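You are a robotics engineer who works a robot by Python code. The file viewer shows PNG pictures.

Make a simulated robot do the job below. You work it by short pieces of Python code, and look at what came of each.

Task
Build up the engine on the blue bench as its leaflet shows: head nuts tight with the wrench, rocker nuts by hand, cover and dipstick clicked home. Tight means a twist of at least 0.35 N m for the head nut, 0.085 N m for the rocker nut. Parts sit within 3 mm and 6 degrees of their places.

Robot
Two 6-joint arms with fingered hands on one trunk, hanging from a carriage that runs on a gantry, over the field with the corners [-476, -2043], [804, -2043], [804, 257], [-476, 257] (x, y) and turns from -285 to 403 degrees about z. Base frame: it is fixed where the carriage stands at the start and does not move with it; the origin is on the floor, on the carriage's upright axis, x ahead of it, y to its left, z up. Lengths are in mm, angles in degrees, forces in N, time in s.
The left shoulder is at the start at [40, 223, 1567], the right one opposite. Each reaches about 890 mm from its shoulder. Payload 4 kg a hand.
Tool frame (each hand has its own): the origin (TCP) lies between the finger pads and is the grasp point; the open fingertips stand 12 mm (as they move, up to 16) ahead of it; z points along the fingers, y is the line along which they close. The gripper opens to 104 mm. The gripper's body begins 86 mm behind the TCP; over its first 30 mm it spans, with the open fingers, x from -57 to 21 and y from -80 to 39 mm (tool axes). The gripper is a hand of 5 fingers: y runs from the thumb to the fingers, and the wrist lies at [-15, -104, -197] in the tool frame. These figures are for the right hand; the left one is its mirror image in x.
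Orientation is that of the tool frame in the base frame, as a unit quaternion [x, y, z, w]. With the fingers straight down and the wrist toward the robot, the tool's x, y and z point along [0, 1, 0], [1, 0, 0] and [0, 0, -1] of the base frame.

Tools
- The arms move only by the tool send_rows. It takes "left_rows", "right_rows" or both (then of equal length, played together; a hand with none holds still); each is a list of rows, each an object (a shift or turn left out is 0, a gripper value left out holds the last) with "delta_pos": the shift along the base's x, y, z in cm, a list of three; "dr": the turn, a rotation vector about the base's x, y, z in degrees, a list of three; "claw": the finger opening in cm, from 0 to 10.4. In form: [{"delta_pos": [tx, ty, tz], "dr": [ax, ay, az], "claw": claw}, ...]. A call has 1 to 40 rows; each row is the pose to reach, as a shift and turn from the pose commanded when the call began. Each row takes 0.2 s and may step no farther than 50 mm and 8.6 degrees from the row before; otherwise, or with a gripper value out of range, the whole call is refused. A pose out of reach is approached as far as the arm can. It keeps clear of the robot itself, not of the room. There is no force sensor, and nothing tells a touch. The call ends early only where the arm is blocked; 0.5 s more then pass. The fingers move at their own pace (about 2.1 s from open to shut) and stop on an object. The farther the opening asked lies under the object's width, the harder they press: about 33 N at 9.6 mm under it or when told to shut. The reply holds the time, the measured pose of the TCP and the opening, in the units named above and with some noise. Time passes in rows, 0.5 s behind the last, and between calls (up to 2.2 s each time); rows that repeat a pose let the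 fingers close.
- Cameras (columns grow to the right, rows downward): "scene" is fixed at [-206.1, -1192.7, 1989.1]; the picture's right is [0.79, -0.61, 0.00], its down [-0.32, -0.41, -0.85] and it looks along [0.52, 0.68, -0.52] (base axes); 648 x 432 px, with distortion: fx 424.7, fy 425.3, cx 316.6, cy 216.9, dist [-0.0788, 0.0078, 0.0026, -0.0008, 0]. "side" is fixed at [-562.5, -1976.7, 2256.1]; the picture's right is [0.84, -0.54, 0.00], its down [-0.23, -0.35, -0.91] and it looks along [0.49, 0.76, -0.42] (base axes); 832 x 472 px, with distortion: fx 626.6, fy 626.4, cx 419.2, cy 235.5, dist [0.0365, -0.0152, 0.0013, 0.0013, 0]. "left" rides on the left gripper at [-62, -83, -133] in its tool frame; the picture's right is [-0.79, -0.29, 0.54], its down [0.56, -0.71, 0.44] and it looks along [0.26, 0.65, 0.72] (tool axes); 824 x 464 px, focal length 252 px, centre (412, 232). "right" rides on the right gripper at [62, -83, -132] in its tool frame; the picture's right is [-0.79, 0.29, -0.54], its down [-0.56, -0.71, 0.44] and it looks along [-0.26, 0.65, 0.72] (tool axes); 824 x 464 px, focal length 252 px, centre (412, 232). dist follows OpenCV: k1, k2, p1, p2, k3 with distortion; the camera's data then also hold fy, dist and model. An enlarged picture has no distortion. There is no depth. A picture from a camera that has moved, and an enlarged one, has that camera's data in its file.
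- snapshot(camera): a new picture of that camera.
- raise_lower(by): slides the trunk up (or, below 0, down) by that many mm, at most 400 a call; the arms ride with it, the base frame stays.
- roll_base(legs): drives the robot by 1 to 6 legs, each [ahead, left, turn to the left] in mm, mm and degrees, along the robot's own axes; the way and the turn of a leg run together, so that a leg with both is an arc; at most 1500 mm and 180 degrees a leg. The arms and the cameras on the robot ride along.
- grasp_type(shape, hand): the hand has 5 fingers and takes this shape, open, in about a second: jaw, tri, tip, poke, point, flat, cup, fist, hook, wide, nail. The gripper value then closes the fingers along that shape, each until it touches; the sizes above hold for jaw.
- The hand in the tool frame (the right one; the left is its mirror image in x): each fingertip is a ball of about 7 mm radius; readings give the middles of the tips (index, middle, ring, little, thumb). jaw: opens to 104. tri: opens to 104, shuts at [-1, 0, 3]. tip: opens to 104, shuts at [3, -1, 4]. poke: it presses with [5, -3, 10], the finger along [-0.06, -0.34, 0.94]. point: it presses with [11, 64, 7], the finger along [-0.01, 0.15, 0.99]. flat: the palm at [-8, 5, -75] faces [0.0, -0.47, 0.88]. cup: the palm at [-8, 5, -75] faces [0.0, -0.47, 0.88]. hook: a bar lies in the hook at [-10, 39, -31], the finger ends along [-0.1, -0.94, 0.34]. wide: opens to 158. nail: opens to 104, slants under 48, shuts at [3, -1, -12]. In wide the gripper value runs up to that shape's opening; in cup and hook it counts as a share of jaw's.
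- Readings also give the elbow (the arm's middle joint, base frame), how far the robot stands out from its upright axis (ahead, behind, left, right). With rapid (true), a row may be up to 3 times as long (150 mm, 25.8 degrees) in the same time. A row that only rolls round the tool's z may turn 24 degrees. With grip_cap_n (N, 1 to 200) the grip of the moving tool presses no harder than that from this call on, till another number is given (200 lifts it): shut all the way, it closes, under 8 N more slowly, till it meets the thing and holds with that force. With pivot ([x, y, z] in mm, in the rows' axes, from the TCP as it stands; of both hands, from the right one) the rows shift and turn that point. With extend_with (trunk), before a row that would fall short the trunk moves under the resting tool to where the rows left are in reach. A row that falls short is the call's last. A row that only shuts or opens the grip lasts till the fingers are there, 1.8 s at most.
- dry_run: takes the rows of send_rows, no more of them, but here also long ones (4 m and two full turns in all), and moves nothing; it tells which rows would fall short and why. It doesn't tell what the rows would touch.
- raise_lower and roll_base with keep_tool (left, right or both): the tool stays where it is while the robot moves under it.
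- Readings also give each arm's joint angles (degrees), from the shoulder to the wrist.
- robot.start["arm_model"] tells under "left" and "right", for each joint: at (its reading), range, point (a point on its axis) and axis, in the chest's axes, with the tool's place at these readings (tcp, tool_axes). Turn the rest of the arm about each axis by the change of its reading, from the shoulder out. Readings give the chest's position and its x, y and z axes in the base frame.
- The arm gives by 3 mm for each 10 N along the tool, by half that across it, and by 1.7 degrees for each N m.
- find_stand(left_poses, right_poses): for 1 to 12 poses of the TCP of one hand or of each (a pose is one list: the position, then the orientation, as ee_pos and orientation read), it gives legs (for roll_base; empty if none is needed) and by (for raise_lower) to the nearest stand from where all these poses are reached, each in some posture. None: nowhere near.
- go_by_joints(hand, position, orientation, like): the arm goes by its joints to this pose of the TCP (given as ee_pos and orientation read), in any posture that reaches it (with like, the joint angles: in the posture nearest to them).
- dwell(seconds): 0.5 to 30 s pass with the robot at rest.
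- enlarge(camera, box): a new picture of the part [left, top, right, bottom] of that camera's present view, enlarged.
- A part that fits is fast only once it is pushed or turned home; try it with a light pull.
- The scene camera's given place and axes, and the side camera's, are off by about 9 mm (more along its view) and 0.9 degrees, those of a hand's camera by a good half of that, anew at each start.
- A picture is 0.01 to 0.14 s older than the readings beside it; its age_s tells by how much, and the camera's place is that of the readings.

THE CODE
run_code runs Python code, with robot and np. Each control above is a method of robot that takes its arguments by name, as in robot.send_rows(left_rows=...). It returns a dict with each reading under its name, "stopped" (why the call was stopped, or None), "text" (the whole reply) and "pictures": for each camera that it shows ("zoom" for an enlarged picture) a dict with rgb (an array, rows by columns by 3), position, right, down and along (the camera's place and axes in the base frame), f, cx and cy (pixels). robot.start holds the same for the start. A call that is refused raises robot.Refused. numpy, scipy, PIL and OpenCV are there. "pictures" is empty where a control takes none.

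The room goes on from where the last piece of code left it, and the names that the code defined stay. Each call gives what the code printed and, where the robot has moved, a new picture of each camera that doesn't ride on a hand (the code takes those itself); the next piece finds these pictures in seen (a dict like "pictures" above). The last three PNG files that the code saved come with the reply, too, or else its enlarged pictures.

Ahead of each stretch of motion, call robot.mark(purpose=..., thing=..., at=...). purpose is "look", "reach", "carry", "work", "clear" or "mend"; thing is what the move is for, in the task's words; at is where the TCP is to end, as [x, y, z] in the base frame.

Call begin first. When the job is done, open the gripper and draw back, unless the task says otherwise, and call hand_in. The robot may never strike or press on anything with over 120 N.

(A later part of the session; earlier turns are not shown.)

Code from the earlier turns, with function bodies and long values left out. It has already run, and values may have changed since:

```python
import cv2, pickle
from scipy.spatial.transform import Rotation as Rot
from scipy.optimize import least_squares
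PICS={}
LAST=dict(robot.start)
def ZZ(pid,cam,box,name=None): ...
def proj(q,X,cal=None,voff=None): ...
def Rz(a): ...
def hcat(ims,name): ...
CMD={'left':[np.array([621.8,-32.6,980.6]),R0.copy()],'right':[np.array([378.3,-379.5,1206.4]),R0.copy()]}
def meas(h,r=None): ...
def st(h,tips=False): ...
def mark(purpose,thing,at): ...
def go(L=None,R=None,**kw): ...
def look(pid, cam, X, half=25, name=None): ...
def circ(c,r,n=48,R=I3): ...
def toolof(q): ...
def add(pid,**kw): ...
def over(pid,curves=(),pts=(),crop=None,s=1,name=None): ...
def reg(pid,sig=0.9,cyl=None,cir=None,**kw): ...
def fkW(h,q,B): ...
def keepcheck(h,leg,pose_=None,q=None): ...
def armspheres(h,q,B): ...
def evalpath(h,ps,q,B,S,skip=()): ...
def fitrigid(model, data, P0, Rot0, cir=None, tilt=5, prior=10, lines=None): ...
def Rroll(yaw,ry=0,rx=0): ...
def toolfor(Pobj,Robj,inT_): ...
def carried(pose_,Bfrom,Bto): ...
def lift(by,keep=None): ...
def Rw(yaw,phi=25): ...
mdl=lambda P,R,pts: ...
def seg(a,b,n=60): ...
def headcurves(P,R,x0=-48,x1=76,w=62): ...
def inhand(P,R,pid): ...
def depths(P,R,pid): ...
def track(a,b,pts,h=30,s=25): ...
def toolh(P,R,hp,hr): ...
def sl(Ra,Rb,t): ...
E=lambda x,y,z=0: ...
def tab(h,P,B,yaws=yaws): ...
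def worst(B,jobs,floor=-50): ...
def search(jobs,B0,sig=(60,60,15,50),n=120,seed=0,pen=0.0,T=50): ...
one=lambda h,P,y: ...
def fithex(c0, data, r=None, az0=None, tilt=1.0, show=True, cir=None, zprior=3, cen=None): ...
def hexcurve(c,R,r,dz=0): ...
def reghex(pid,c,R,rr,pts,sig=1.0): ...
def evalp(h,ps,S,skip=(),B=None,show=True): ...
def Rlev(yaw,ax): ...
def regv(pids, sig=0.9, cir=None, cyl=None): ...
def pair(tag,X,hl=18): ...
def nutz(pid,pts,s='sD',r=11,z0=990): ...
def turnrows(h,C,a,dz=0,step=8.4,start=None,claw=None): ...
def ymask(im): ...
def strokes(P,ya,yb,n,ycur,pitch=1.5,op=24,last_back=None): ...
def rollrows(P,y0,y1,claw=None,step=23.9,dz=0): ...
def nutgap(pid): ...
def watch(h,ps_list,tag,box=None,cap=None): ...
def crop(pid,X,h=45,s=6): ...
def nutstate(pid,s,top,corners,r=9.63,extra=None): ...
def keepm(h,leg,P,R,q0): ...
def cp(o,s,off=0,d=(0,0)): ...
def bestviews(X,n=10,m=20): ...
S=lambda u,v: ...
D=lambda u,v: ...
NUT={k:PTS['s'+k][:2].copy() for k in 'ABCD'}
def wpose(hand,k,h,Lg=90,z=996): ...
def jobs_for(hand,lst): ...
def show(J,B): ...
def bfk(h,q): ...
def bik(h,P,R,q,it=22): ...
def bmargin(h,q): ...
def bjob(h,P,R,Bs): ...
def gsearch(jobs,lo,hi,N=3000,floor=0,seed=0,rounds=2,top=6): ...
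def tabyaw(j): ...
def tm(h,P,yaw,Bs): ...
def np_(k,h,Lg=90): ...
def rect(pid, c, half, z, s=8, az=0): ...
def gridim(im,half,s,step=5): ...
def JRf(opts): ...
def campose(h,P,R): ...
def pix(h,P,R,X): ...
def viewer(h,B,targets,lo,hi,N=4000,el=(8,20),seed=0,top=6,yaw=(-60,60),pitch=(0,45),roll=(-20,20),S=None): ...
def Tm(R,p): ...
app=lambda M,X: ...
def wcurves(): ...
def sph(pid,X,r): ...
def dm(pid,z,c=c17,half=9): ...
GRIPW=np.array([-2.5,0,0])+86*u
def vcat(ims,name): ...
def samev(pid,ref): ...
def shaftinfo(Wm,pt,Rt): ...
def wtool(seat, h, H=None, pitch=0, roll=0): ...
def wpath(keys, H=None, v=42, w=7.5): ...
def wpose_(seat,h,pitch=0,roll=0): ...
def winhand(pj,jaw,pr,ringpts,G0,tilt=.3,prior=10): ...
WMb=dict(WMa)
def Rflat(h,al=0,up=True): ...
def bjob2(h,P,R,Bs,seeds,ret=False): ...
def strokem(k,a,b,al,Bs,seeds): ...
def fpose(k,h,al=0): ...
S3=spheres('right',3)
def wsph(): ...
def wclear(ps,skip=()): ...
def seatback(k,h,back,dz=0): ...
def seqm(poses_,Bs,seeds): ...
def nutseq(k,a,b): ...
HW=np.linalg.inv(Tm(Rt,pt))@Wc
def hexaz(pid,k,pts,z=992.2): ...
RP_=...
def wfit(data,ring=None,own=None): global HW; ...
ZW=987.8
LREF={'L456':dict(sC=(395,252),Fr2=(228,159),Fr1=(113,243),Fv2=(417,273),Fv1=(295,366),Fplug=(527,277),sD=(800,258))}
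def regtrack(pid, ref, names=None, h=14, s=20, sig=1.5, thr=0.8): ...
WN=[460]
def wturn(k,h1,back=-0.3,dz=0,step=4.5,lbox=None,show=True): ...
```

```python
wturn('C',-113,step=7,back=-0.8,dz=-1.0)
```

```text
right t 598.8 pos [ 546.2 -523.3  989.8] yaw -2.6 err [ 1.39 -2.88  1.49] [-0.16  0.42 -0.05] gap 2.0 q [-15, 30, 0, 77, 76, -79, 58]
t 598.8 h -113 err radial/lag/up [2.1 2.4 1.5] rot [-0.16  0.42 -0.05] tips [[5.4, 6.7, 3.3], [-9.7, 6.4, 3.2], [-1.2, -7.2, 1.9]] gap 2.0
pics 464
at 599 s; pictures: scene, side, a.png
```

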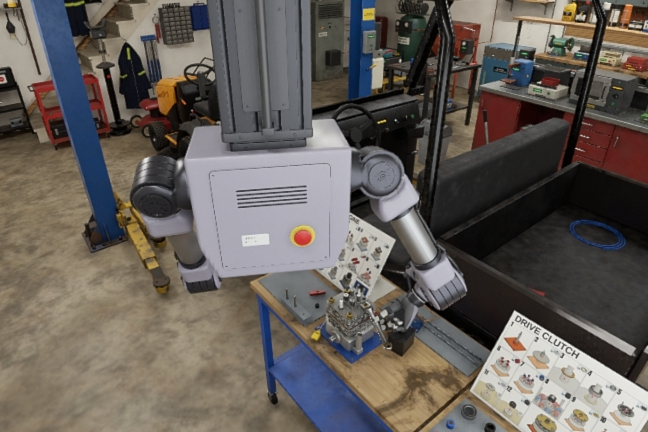

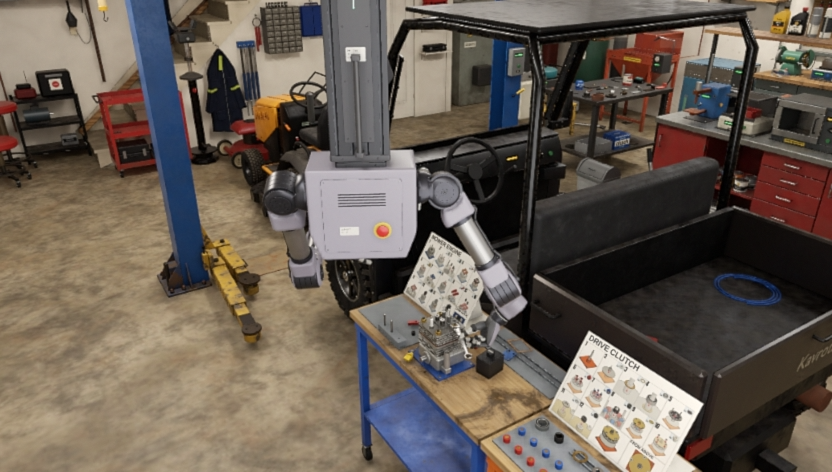

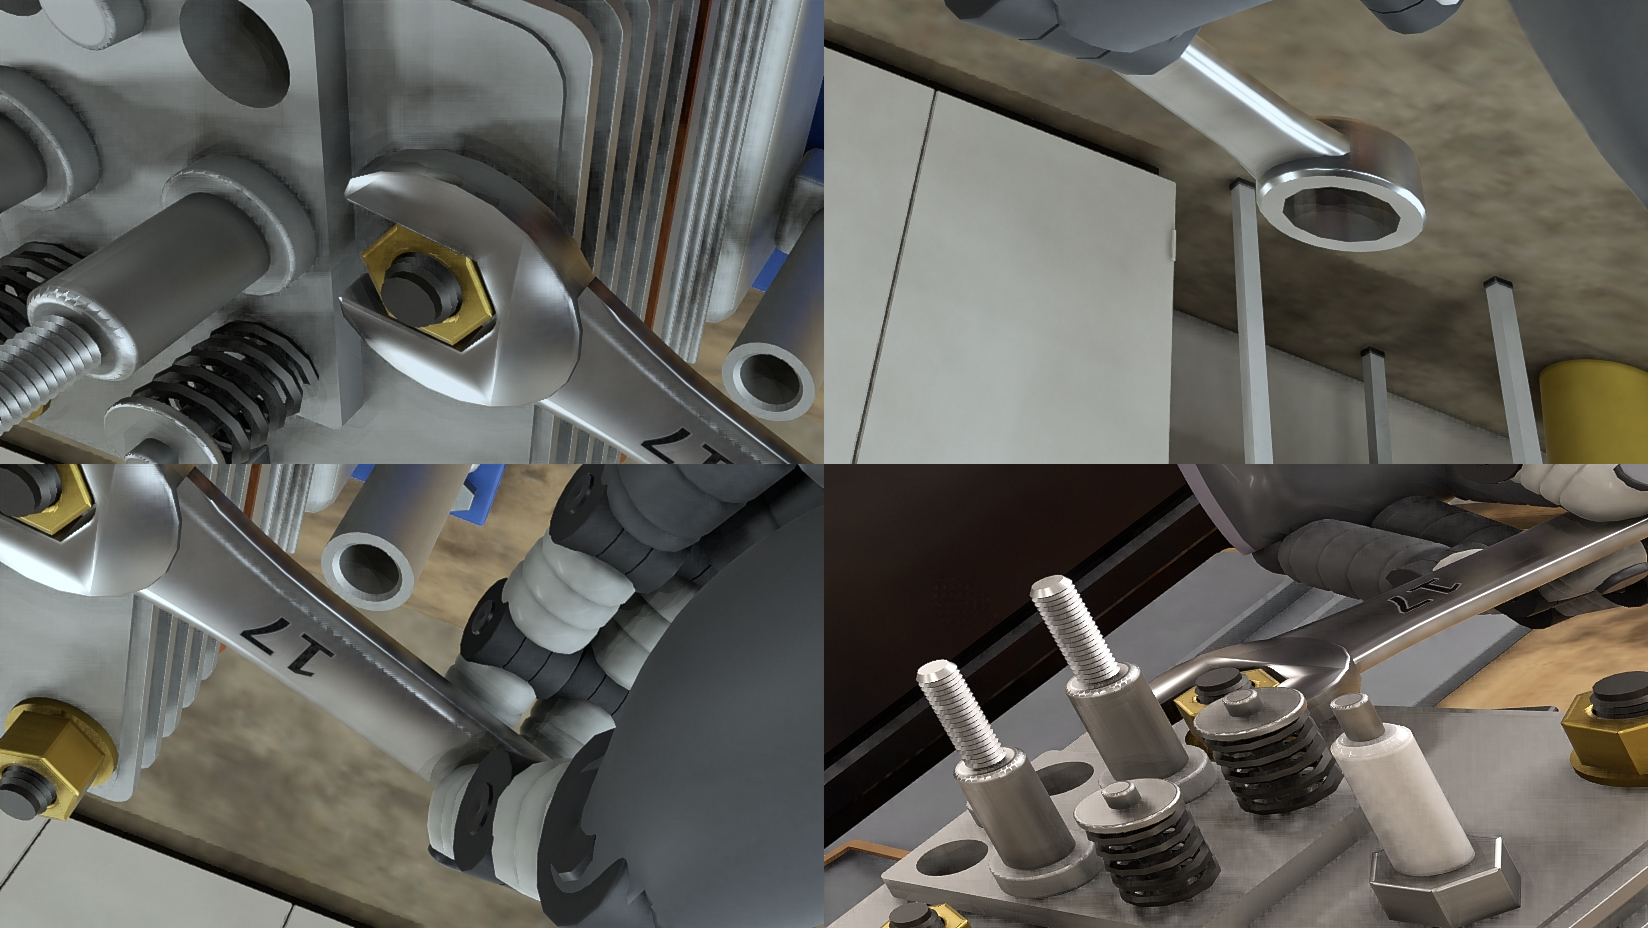

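```python
wturn('C',-125,step=6,back=-1.2,dz=-1.0)
for i in (461,462,463,464,465): print(i,track(PICS['R461t']['rgb'],PICS['R%dt'%i]['rgb'],[(485,155),(580,40),(478,340),(290,172)],h=20,s=16))
```

```text
right t 599.7 pos [ 531.  -514.   989.1] yaw -13.8 err [ 0.85 -1.45  0.79] [-0.    0.17  0.01] gap 3.5 q [-23, 31, 0, 84, 80, -68, 67]
t 599.7 h -125 err radial/lag/up [0.7 1.5 0.8] rot [-0.    0.17  0.01] tips [[5.4, 6.7, 3.3], [-9.7, 6.4, 3.2], [-1.0, -6.6, 2.2]] gap 3.5
pics 465
461 [(0, 0, 1.0), (0, 0, 1.0), (0, 0, 1.0), (0, 0, 1.0)]
462 [(0, 0, 0.99), (0, 0, 0.98), (0, -2, 0.99), (1, -3, 0.88)]
463 [(0, 0, 0.99), (0, 0, 0.97), (0, 0, 0.99), (-1, 0, 0.57)]
464 [(0, 0, 0.95), (1, -1, 0.93), (1, 3, 0.98), (-2, 6, 0.68)]
465 [(1, -2, 0.94), (2, -6, 0.84), (-1, 1, 0.97), (-2, 5, 0.7)]
at 600 s; pictures: scene, side, a.png
```

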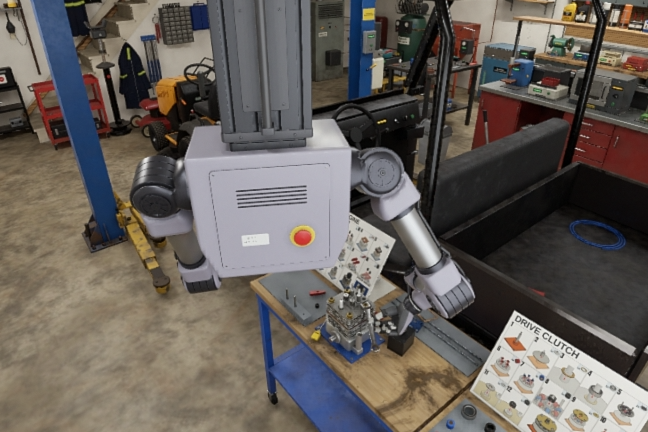

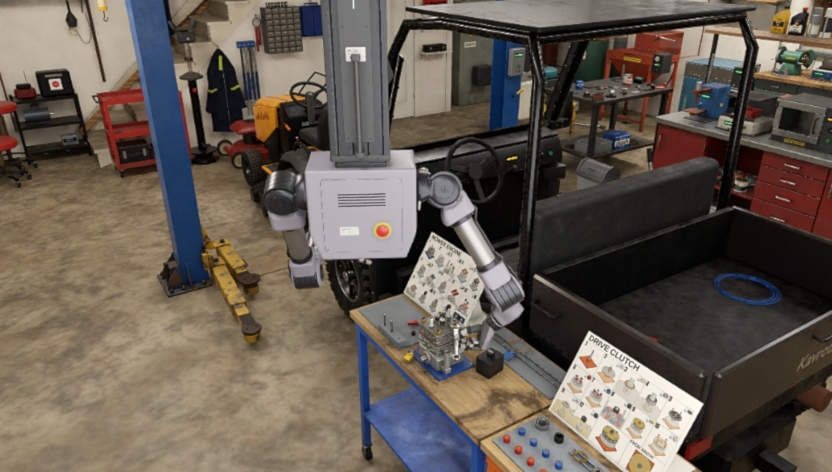

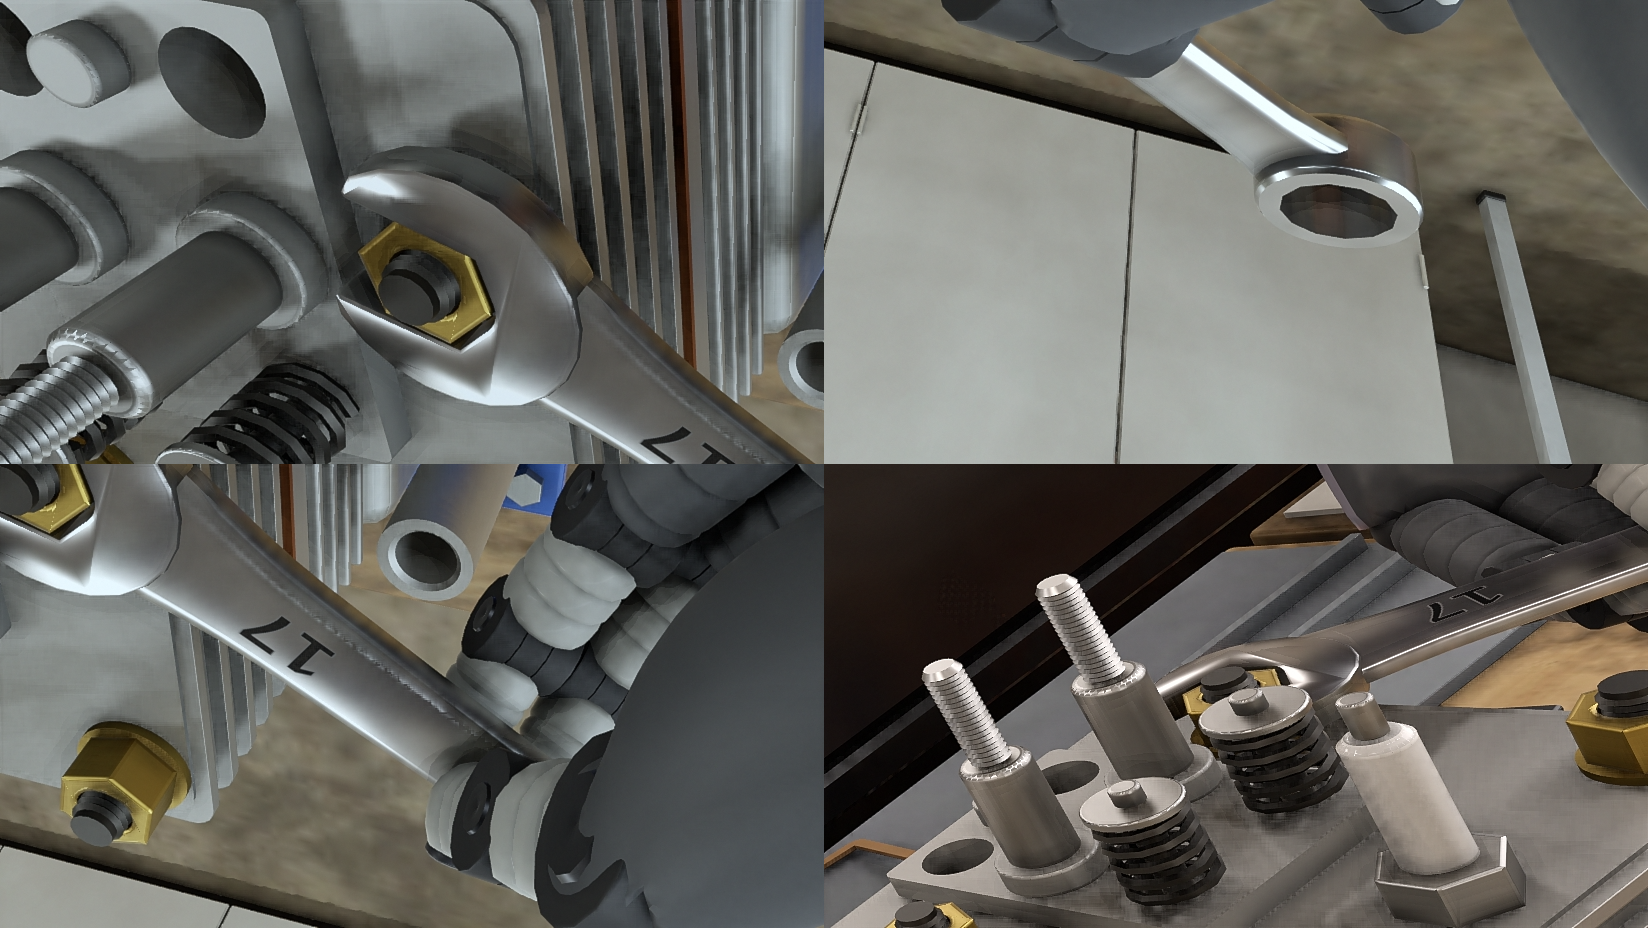

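```python
o=evalp('right',[(*fpose('C',h),None) for h in (-130,-135,-140,-145,-150)],S3,skip=('sC','nC'))
if o[2,0]>5: wturn('C',-139,step=7,back=-1.0,dz=-1.0)
for i in (465,466): print(i,track(PICS['R461t']['rgb'],PICS['R%dt'%i]['rgb'],[(485,155),(580,40),(478,340),(290,172)],h=20,s=16))
```

```text
[ 524. -510.  989.] -19 m 28 step 5 (np.float64(31.4), 'engine') [-26.  30.   0.  87.  80. -63.  71.]
[ 519. -505.  989.] -24 m 29 step 4 (np.float64(27.2), 'engine') [-28.  29.   0.  90.  79. -58.  75.]
[ 514. -500.  989.] -29 m 29 step 4 (np.float64(22.7), 'engine') [-30.  28.   0.  92.  78. -54.  79.]
[ 509. -495.  989.] -34 m 30 step 4 (np.float64(17.7), 'engine') [-32.  26.   0.  94.  76. -50.  84.]
[ 505. -489.  989.] -39 m 28 step 4 (np.float64(12.5), 'engine') [-34.  24.   0.  96.  74. -46.  88.]
min margin 28.0 max step 5 min clear 12.5
right t 600.4 pos [ 514.8 -501.2  989.4] yaw -29.1 err [-0.49 -0.84  1.09] [-0.03  0.54  0.  ] gap 3.6 q [-30, 28, 0, 91, 79, -55, 78]
t 600.4 h -139 err radial/lag/up [0.9 0.3 1.1] rot [-0.03  0.54  0.  ] tips [[5.4, 6.7, 3.3], [-9.7, 6.4, 3.2], [-1.0, -6.6, 2.2]] gap 3.6
pics 466
465 [(1, -2, 0.94), (2, -6, 0.84), (-1, 1, 0.97), (-2, 5, 0.7)]
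466 [(2, -4, 0.94), (-6, 9, 0.82), (-1, 0, 0.94), (1, 3, 0.88)]
at 600 s; pictures: scene, side, a.png
```

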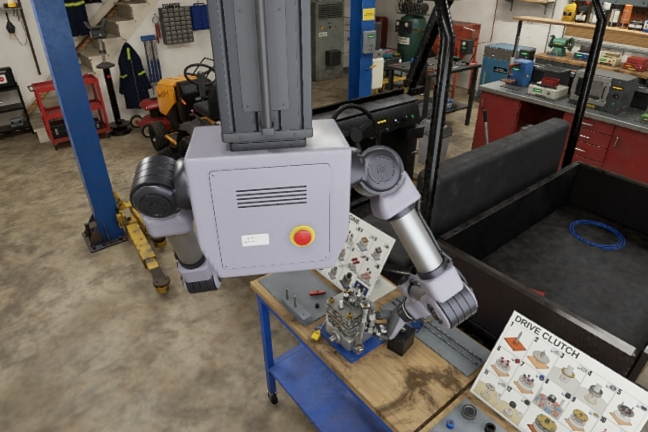

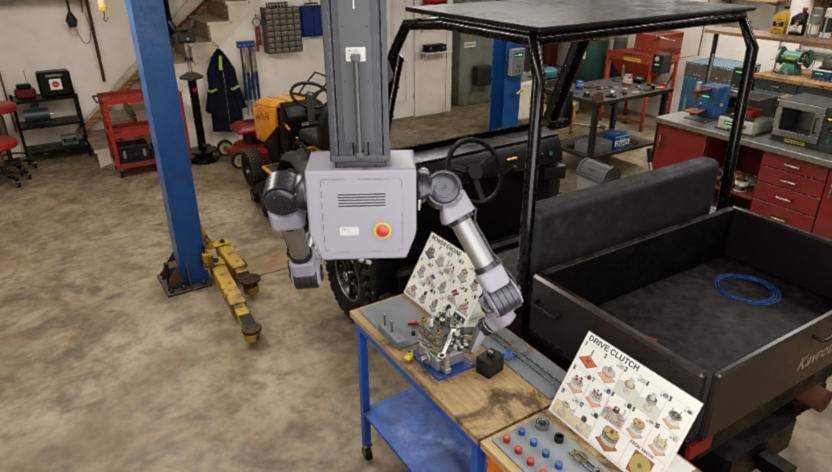

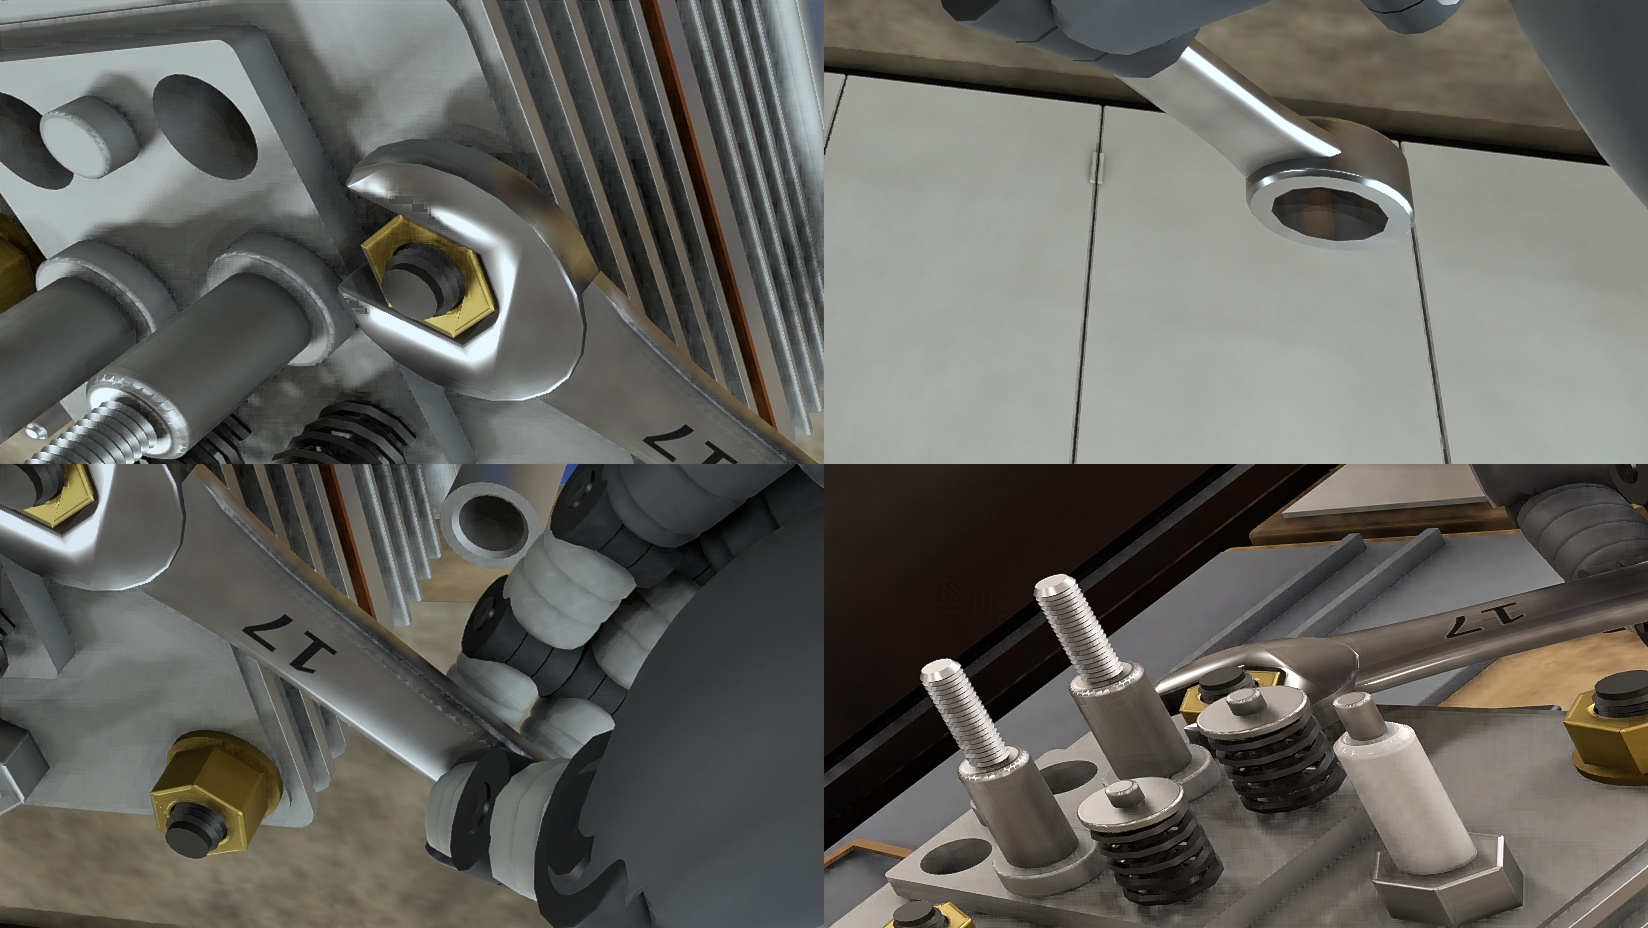

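```python
look('L467','left',(545,-420,995),half=45,name='a.png')
def subtrack(a,b,pts,h=12,s=12):
    A=cv2.cvtColor(PICS[a]['rgb'],cv2.COLOR_RGB2GRAY).astype(np.float32); Bm=cv2.cvtColor(PICS[b]['rgb'],cv2.COLOR_RGB2GRAY).astype(np.float32); out=[]
    pad=h+s+2; A=cv2.copyMakeBorder(A,pad,pad,pad,pad,cv2.BORDER_REPLICATE); Bm=cv2.copyMakeBorder(Bm,pad,pad,pad,pad,cv2.BORDER_REPLICATE)
    for u,v in pts:
        u+=pad;v+=pad; m=cv2.matchTemplate(Bm[v-h-s:v+h+s+1,u-h-s:u+h+s+1],A[v-h:v+h+1,u-h:u+h+1],cv2.TM_CCOEFF_NORMED); _,mx,_,(x,y)=cv2.minMaxLoc(m)
        dx=dy=0
        if 0<x<2*s and 0<y<2*s: dx=.5*(m[y,x-1]-m[y,x+1])/(m[y,x-1]-2*mx+m[y,x+1]); dy=.5*(m[y-1,x]-m[y+1,x])/(m[y-1,x]-2*mx+m[y+1,x])
        out.append((round(float(x+dx-s),2),round(float(y+dy-s),2),round(mx,2)))
    return out
print(dict(zip(['sD','sB','sA','r2','r1','v1','v2','plug'],subtrack('L453','L467',[(760,160),(52,388),(385,452),(191,60),(78,145),(259,265),(380,173),(488,178)],h=18))))
ZZ('R467','right',[330,265,420,325],'b.png'); 
look('L468','left',(501,-446,985),half=5,name='c.png')
```

```text
{'sD': (-1.99, 1.96, 0.99), 'sB': (0.36, 1.0, 0.97), 'sA': (-1.32, 0.95, 0.97), 'r2': (-0.11, 1.75, 0.96), 'r1': (0.86, 1.15, 0.97), 'v1': (-0.12, 1.25, 0.98), 'v2': (-0.06, 1.49, 0.92), 'plug': (-1.57, 1.97, 0.6)}
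at 600 s; pictures: a.png, b.png, c.png
```

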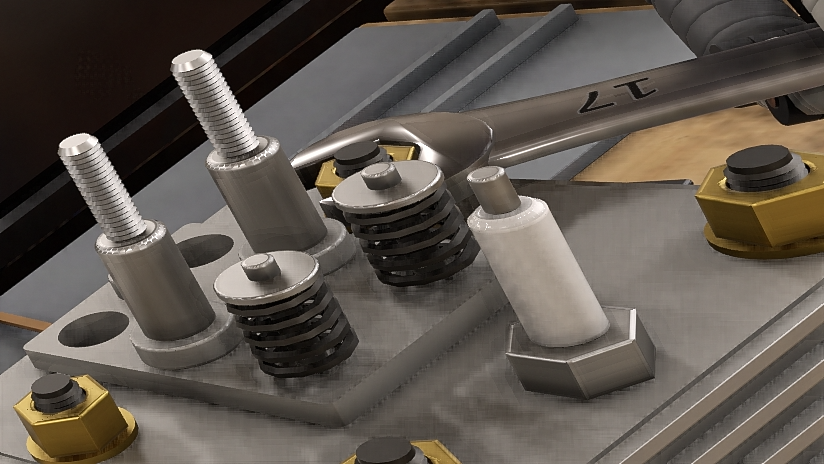

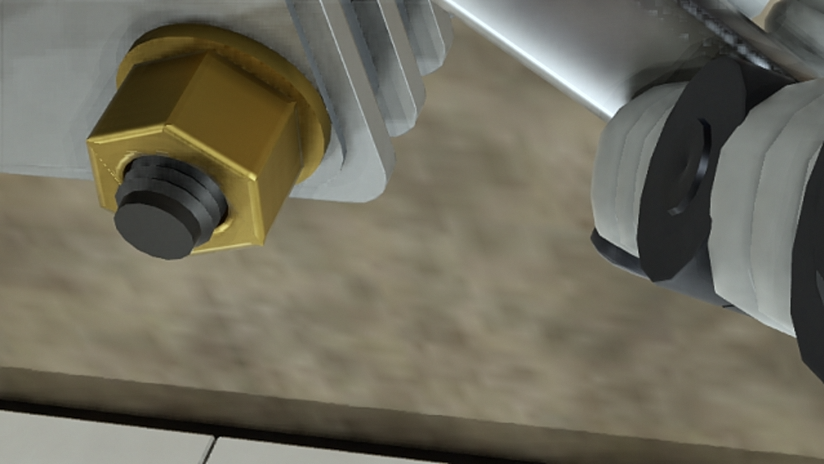

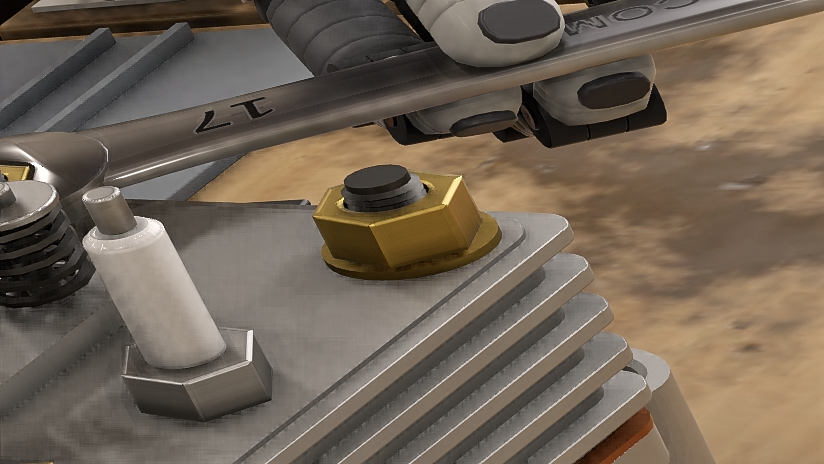

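```python
add('R466j',sC=(407,291)); add('R466t',sD=(189,373)); regv(['R466j','R466t'],sig=1.5)
c=hexaz('R466j','C',[(361,246),(400,216),(468,246),(495,309),(454,336)])
hexaz('R467','D',[(88,141),(166,128),(253,178),(263,243)])
Wc=wfit({'R466j':dict(tipR=(349,187),inL=(458,343),tipL=(340,288))},('R466r',[(u-5,v-17) for u,v in RP_]),'R466j')
print('nut in wrench frame',app(np.linalg.inv(Wc),[*NUT['C'],ZW]))
over('R466j',[app(Wc,c_) for c_ in wcurves()],name='a.png'); over('R466r',[app(Wc,c_) for c_ in wcurves()],name='b.png')
over('R467',[circ(np.r_[NUT['D'],z],11,120) for z in (980.4,)]+[(circ(np.r_[NUT['D'],982.4],11,120),(255,0,0))],name='c.png')
```

```text
R466j off [ 0.49 -0.02  0.28] [ 0.    0.06 -0.06] res [ 1.1 -0.5 -3.7  0.7]
C az 57.7 top 992.21 dxy [-0.6 -0. ] rms 1.8
D az 46.8 top 991.97 dxy [-0.84 -0.34] rms 2.8
origin [ 570.26 -443.45  985.21] yaw 57.19 up [ 1.31 -0.77] res [ 0.1  1.  -0.5 -0.2  0.2 -1.   0.2  1.4  1.7  0.6 -0.1 -0.6  0.   0.8  1.   0.9 -0.1 -0.9]
h -137.8 roll 1.5 pitch -0.5 grip in tool [-7.84  1.21  4.95]
nut in wrench frame [-0.87 -3.82  2.69]
at 600 s; pictures: a.png, b.png, c.png
```

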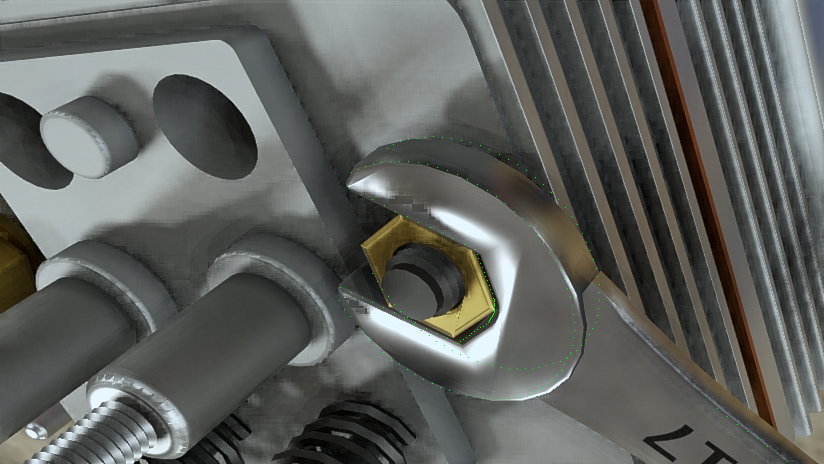

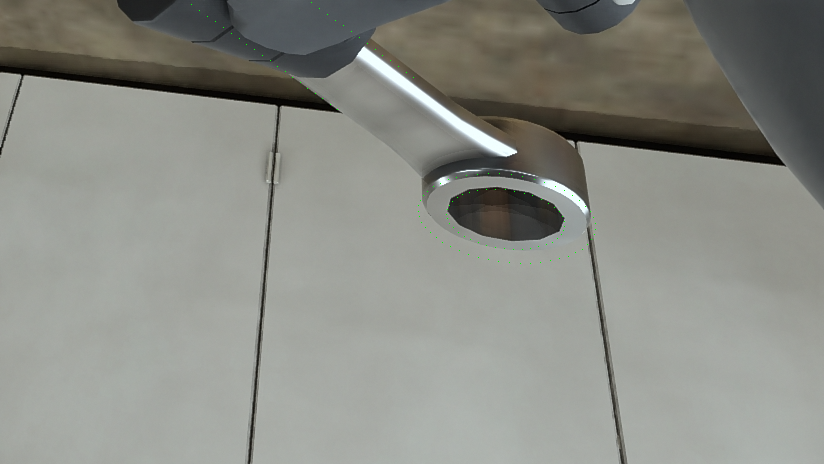

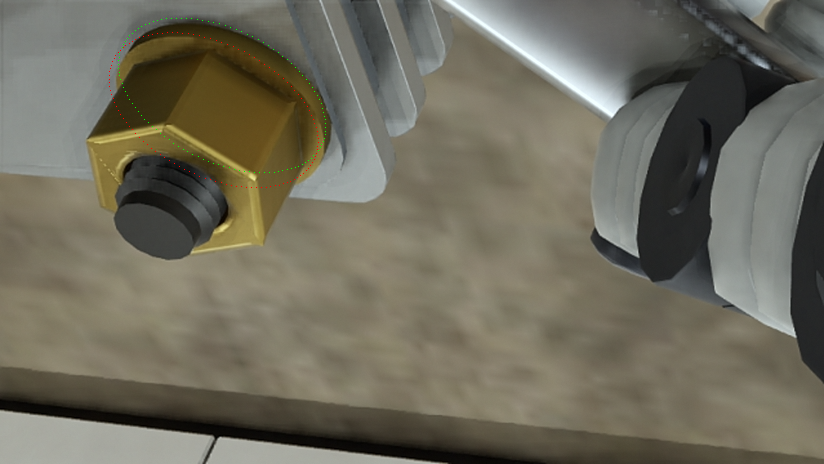

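```python
def wfit2(data,own,ring=None,on=None,tilt=2,prior=3,rsig=3.0):
    global HW
    pt,Rt=toolof(own); G0=Tm(Rt,pt)@HW
    def T(x): return Tm(cv2.Rodrigues(x[3:])[0]@G0[:3,:3],G0[:3,3]+x[:3])
    def res(x):
        M=T(x); out=[x[:3]/prior,x[3:]/np.radians(tilt),(app(M,GRIPW)-app(G0,GRIPW))/1.0]
        for pid,d in data.items():
            for k,uv in d.items(): out.append((proj(pid,app(M,WMb[k]))-np.array(uv)-.5)/1.2)
        if ring: out.append((proj(ring[0],app(M,WMb['ring']))-np.array(ring[1])-.5)/rsig)
        if on: out.append([app(np.linalg.inv(M),[*NUT[on],ZW])[1]/.2])
        return np.concatenate(out)
    s=least_squares(res,np.zeros(6),x_scale=[1,1,1,.01,.01,.01],loss='soft_l1'); Wm=T(s.x); Ws=Wm[:3,:3]@Rz(-15)
    HW=np.linalg.inv(Tm(Rt,pt))@Wm; CMD['right']=[pt.copy(),Rt.copy()]
    print('seat',Wm[:3,3].round(1),'h %.1f roll %.1f pitch %.1f'%(np.degrees(np.arctan2(-Ws[1,0],-Ws[0,0])),np.degrees(np.arcsin(Ws[2,1])),np.degrees(np.arcsin(Ws[2,0]))),'grip in tool',app(HW,GRIPW+[0,0,.5]).round(1),'res',s.fun[9:].round(1)); return Wm
# restore the earlier in-hand pose as the prior
pt,Rt=toolof('R458'); HW=np.linalg.inv(Tm(Rt,pt))@wpose_([585.48,-460.61,987.25],-64.9,pitch=.1,roll=-.8)
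Wc=wfit2({'R466j':dict(tipR=(349,187),inL=(458,343),tipL=(340,288))},'R466j',('R466r',(505,213)),on='C'); print(app(np.linalg.inv(Wc),[*NUT['C'],ZW]))
LREF['L453']=dict(sD=(761,158),sB=(52,385),sA=(385,450),Fr2=(191,58),Fr1=(78,143),Fv1=(259,261),Fv2=(379,169),Fplug=(488,173))
add('L453',**LREF['L453']); reg('L453',sig=1.5)
add('L468',sD=(377,180),Fplug=(101,195)); reg('L468',sig=1.5)
ims=[]
for pid,k in (('L468','D'),('L453','B')):
    u=proj(pid,[*NUT[k],984]).astype(int); hw=115 if k=='D' else 75
    ims.append(over(pid,[circ(np.r_[NUT[k],980.4],10.8,200),(circ(np.r_[NUT[k],982.4],10.8,200),(255,0,0))],crop=(u[0]-hw,u[1]-int(hw*.7),u[0]+hw,u[1]+int(hw*.5)),s=400/hw))
hcat(ims,'a.png')
```

```text
seat [ 572.3 -447.3  988.8] h -139.2 roll 0.2 pitch 1.2 grip in tool [-8.9  0.5  2.8] res [-0.2 -0.1  2.7  1.2 -0.9 -1.7  0.1  0.2 -0.4]
[ 1.25 -0.08 -1.02]
L453 off [-1.11  0.68 -0.78] [-0.02  0.02  0.09] res [-0.1 -0.7  0.6 -0.8  2.8 -0.6 -4.  -0.1 -3.2 -0.7  0.1  1.4 -0.4  1.1  0.8  2.3]
L468 off [-0.41 -0.41 -1.71] [-0.01  0.01  0.01] res [-0.6 -1.4  0.7  1.7]
at 600 s; pictures: a.png
```

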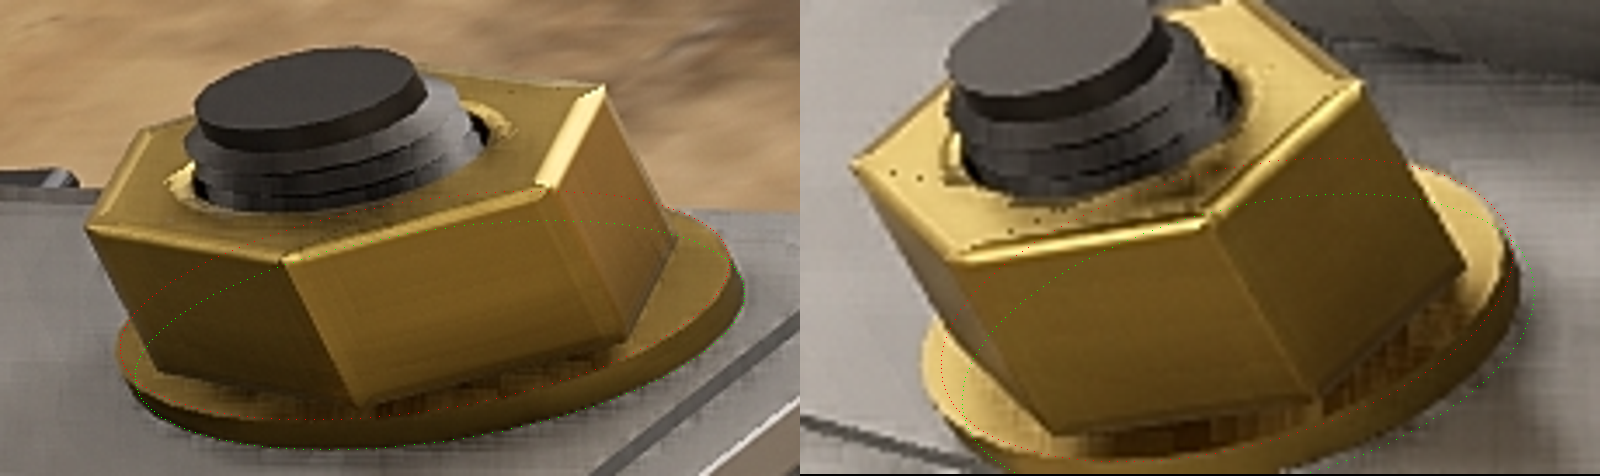

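```python
def rebite(k,h0,h1,dz=0,back=19.5):
    ps=[(*wtool(seatback(k,h0,b,dz),h0),None) for b in (9,19,26)]
    n=int(np.ceil(abs(h1-h0)/8.2))
    for i,h in enumerate(np.linspace(h0,h1,n+1)[1:]): ps.append((*wtool(seatback(k,h,27 if i<n-1 else 25,dz),h),None))
    return ps+[(*wtool(seatback(k,h1,back,dz),h1),None)]
def wlook(k):
    WN[0]+=1; i=WN[0]; ZZ('R%dj'%i,'right',[225,140,375,250]); ZZ('R%dr'%i,'right',[420,310,570,420]); look('L%d'%i,'left',(*NUT[k],992),half=20)
    vcat([np.hstack([PICS['R%dj'%i]['rgb'],PICS['R%dr'%i]['rgb']]),PICS['L%d'%i]['rgb']],'a.png'); print('pics',i); return i
WN[0]=470
wturn('C',-148,step=5,back=0.5,dz=0.2)
```

```text
right t 601.3 pos [ 507.3 -491.9  991.4] yaw -44.9 err [ 0.39 -0.6   1.65] [-0.43 -0.26  0.19] gap 3.6 q [-33, 26, 0, 96, 74, -49, 88]
t 601.3 h -148 err radial/lag/up [-0.   0.7  1.6] rot [-0.43 -0.26  0.19] tips [[5.4, 6.7, 3.3], [-9.7, 6.4, 3.2], [-0.1, -6.4, 1.3]] gap 3.6
pics 471
at 601 s; pictures: scene, side, a.png
```

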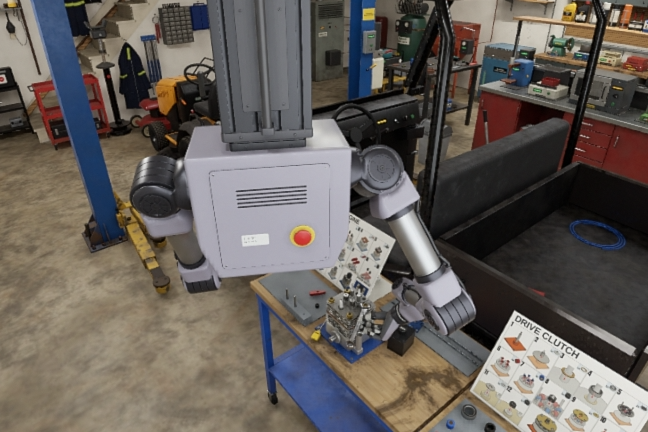

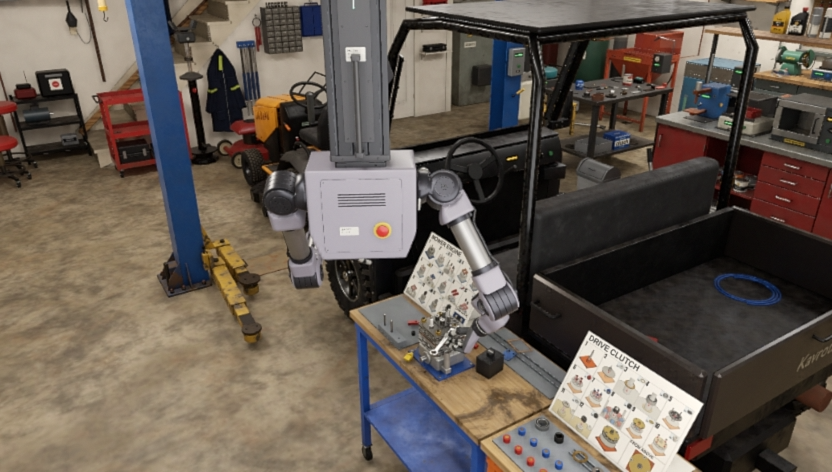

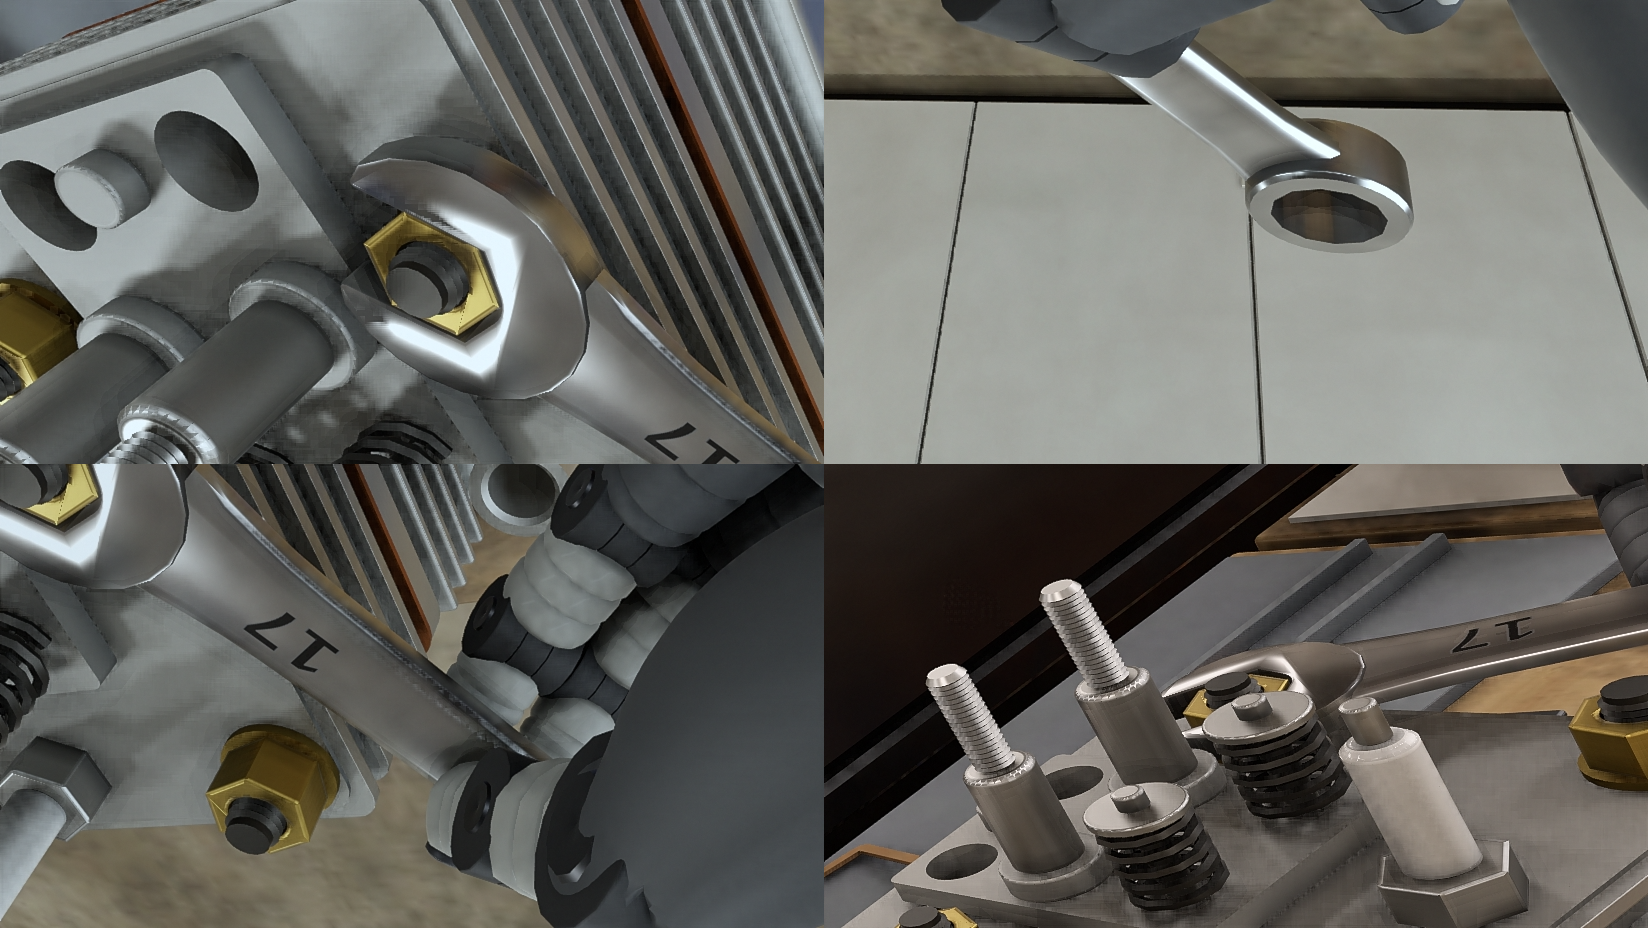

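```python
ps=rebite('C',-148,-87.5,dz=-0.5); evalp('right',ps,S3,skip=('sC','nC'),show=False)
go(None,ps); st('right'); wlook('C')
```

```text
min margin 13.6 max step 8 min clear 20.8
right t 604.3 pos [ 587.8 -543.3  990.3] yaw 17.5 err [2.42 0.85 1.25] [ 0.35 -0.41  0.26] gap 3.6 q [2, 27, 0, 58, 58, -97, 34]
right t 604.3 pos [ 587.8 -543.3  990.3] yaw 17.5 err [2.42 0.85 1.25] [ 0.35 -0.41  0.26] gap 3.6 q [2, 27, 0, 58, 58, -97, 34]
pics 472
at 604 s; pictures: scene, side, a.png
```

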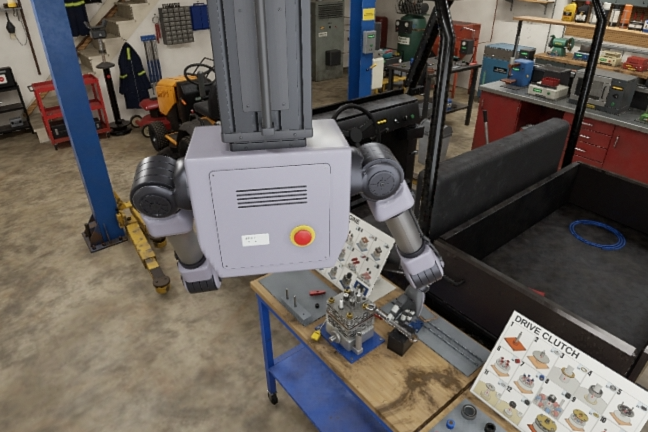

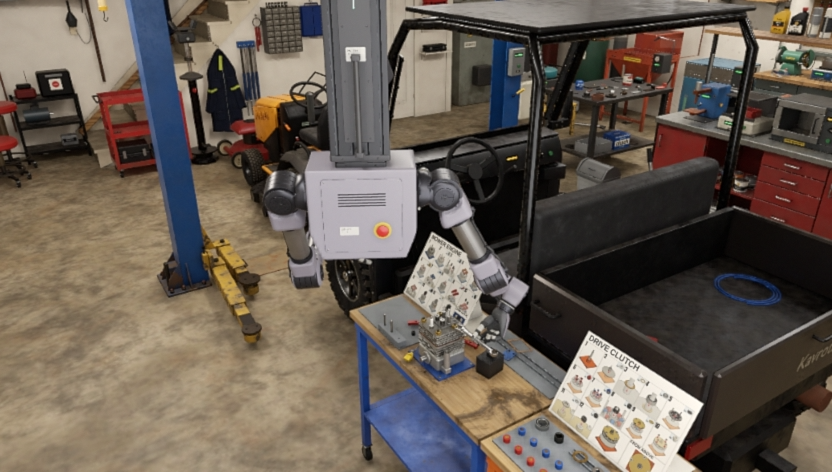

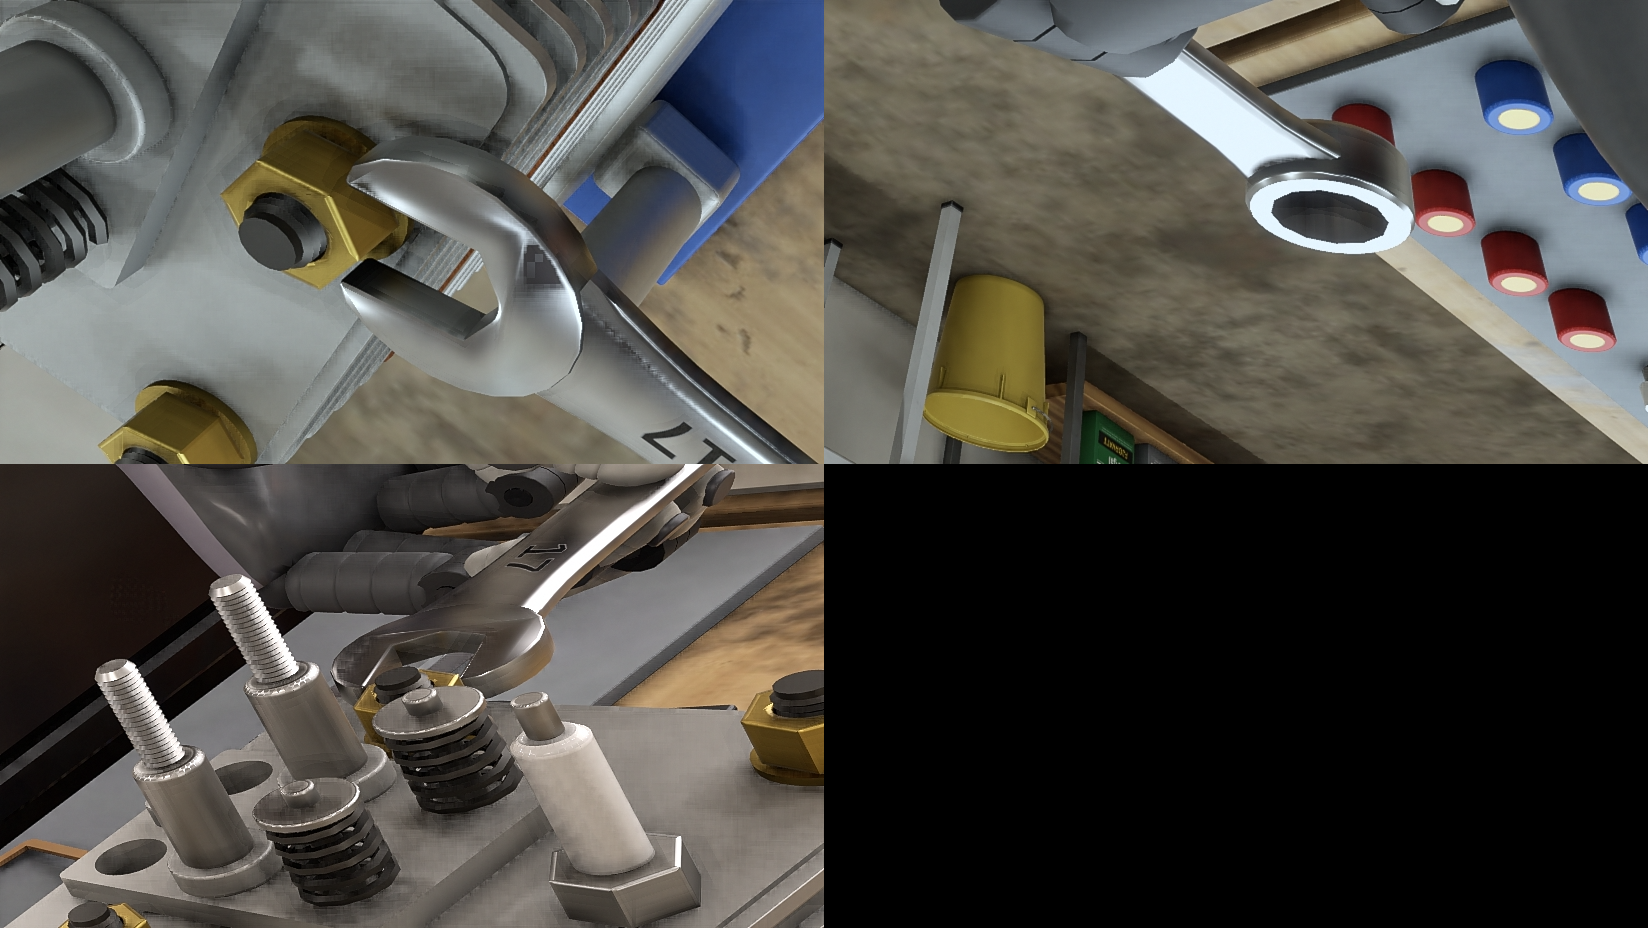

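```python
regtrack('L472','L456'); add('R472j',sC=(266,243)); reg('R472j',sig=1.5)
c=hexaz('R472j','C',[(221,195),(260,160),(329,193),(357,261),(318,288)])
Wc=wfit2({'R472j':dict(tipR=(349,182),inL=(462,340),tipL=(342,284)),'L472':dict(inL=(485,176),inR=(397,184))},'R472j',('R472r',(506,216)))
print('nut in wrench frame',app(np.linalg.inv(Wc),[*NUT['C'],ZW]))
hcat([over('L472',[app(Wc,c_) for c_ in wcurves()],crop=(300,100,580,280),s=3),over('R472j',[app(Wc,c_) for c_ in wcurves()])],'a.png')
```

```text
['Fr1', 'Fv2', 'Fplug', 'sD']
L472 off [-2.28  2.01 -0.35] [ 0.02  0.   -0.01] res [-0.9 -0.2  0.  -0.9  0.2  0.5  0.3  0.5]
R472j off [-0.31 -0.14  0.34] [-0.  0.  0.] res [-0.  0.]
C az 47.1 top 991.51 dxy [-0.33 -0.09] rms 2.1
seat [ 580.4 -464.4  985.9] h -86.9 roll -0.2 pitch -0.3 grip in tool [-8.4  0.8  2.8] res [ 1.   0.1 -0.4 -0.4 -1.  -2.2  3.6 -5.6  0.  -1.3  0.6 -0.2]
nut in wrench frame [19.5   1.35  2.03]
at 604 s; pictures: a.png
```

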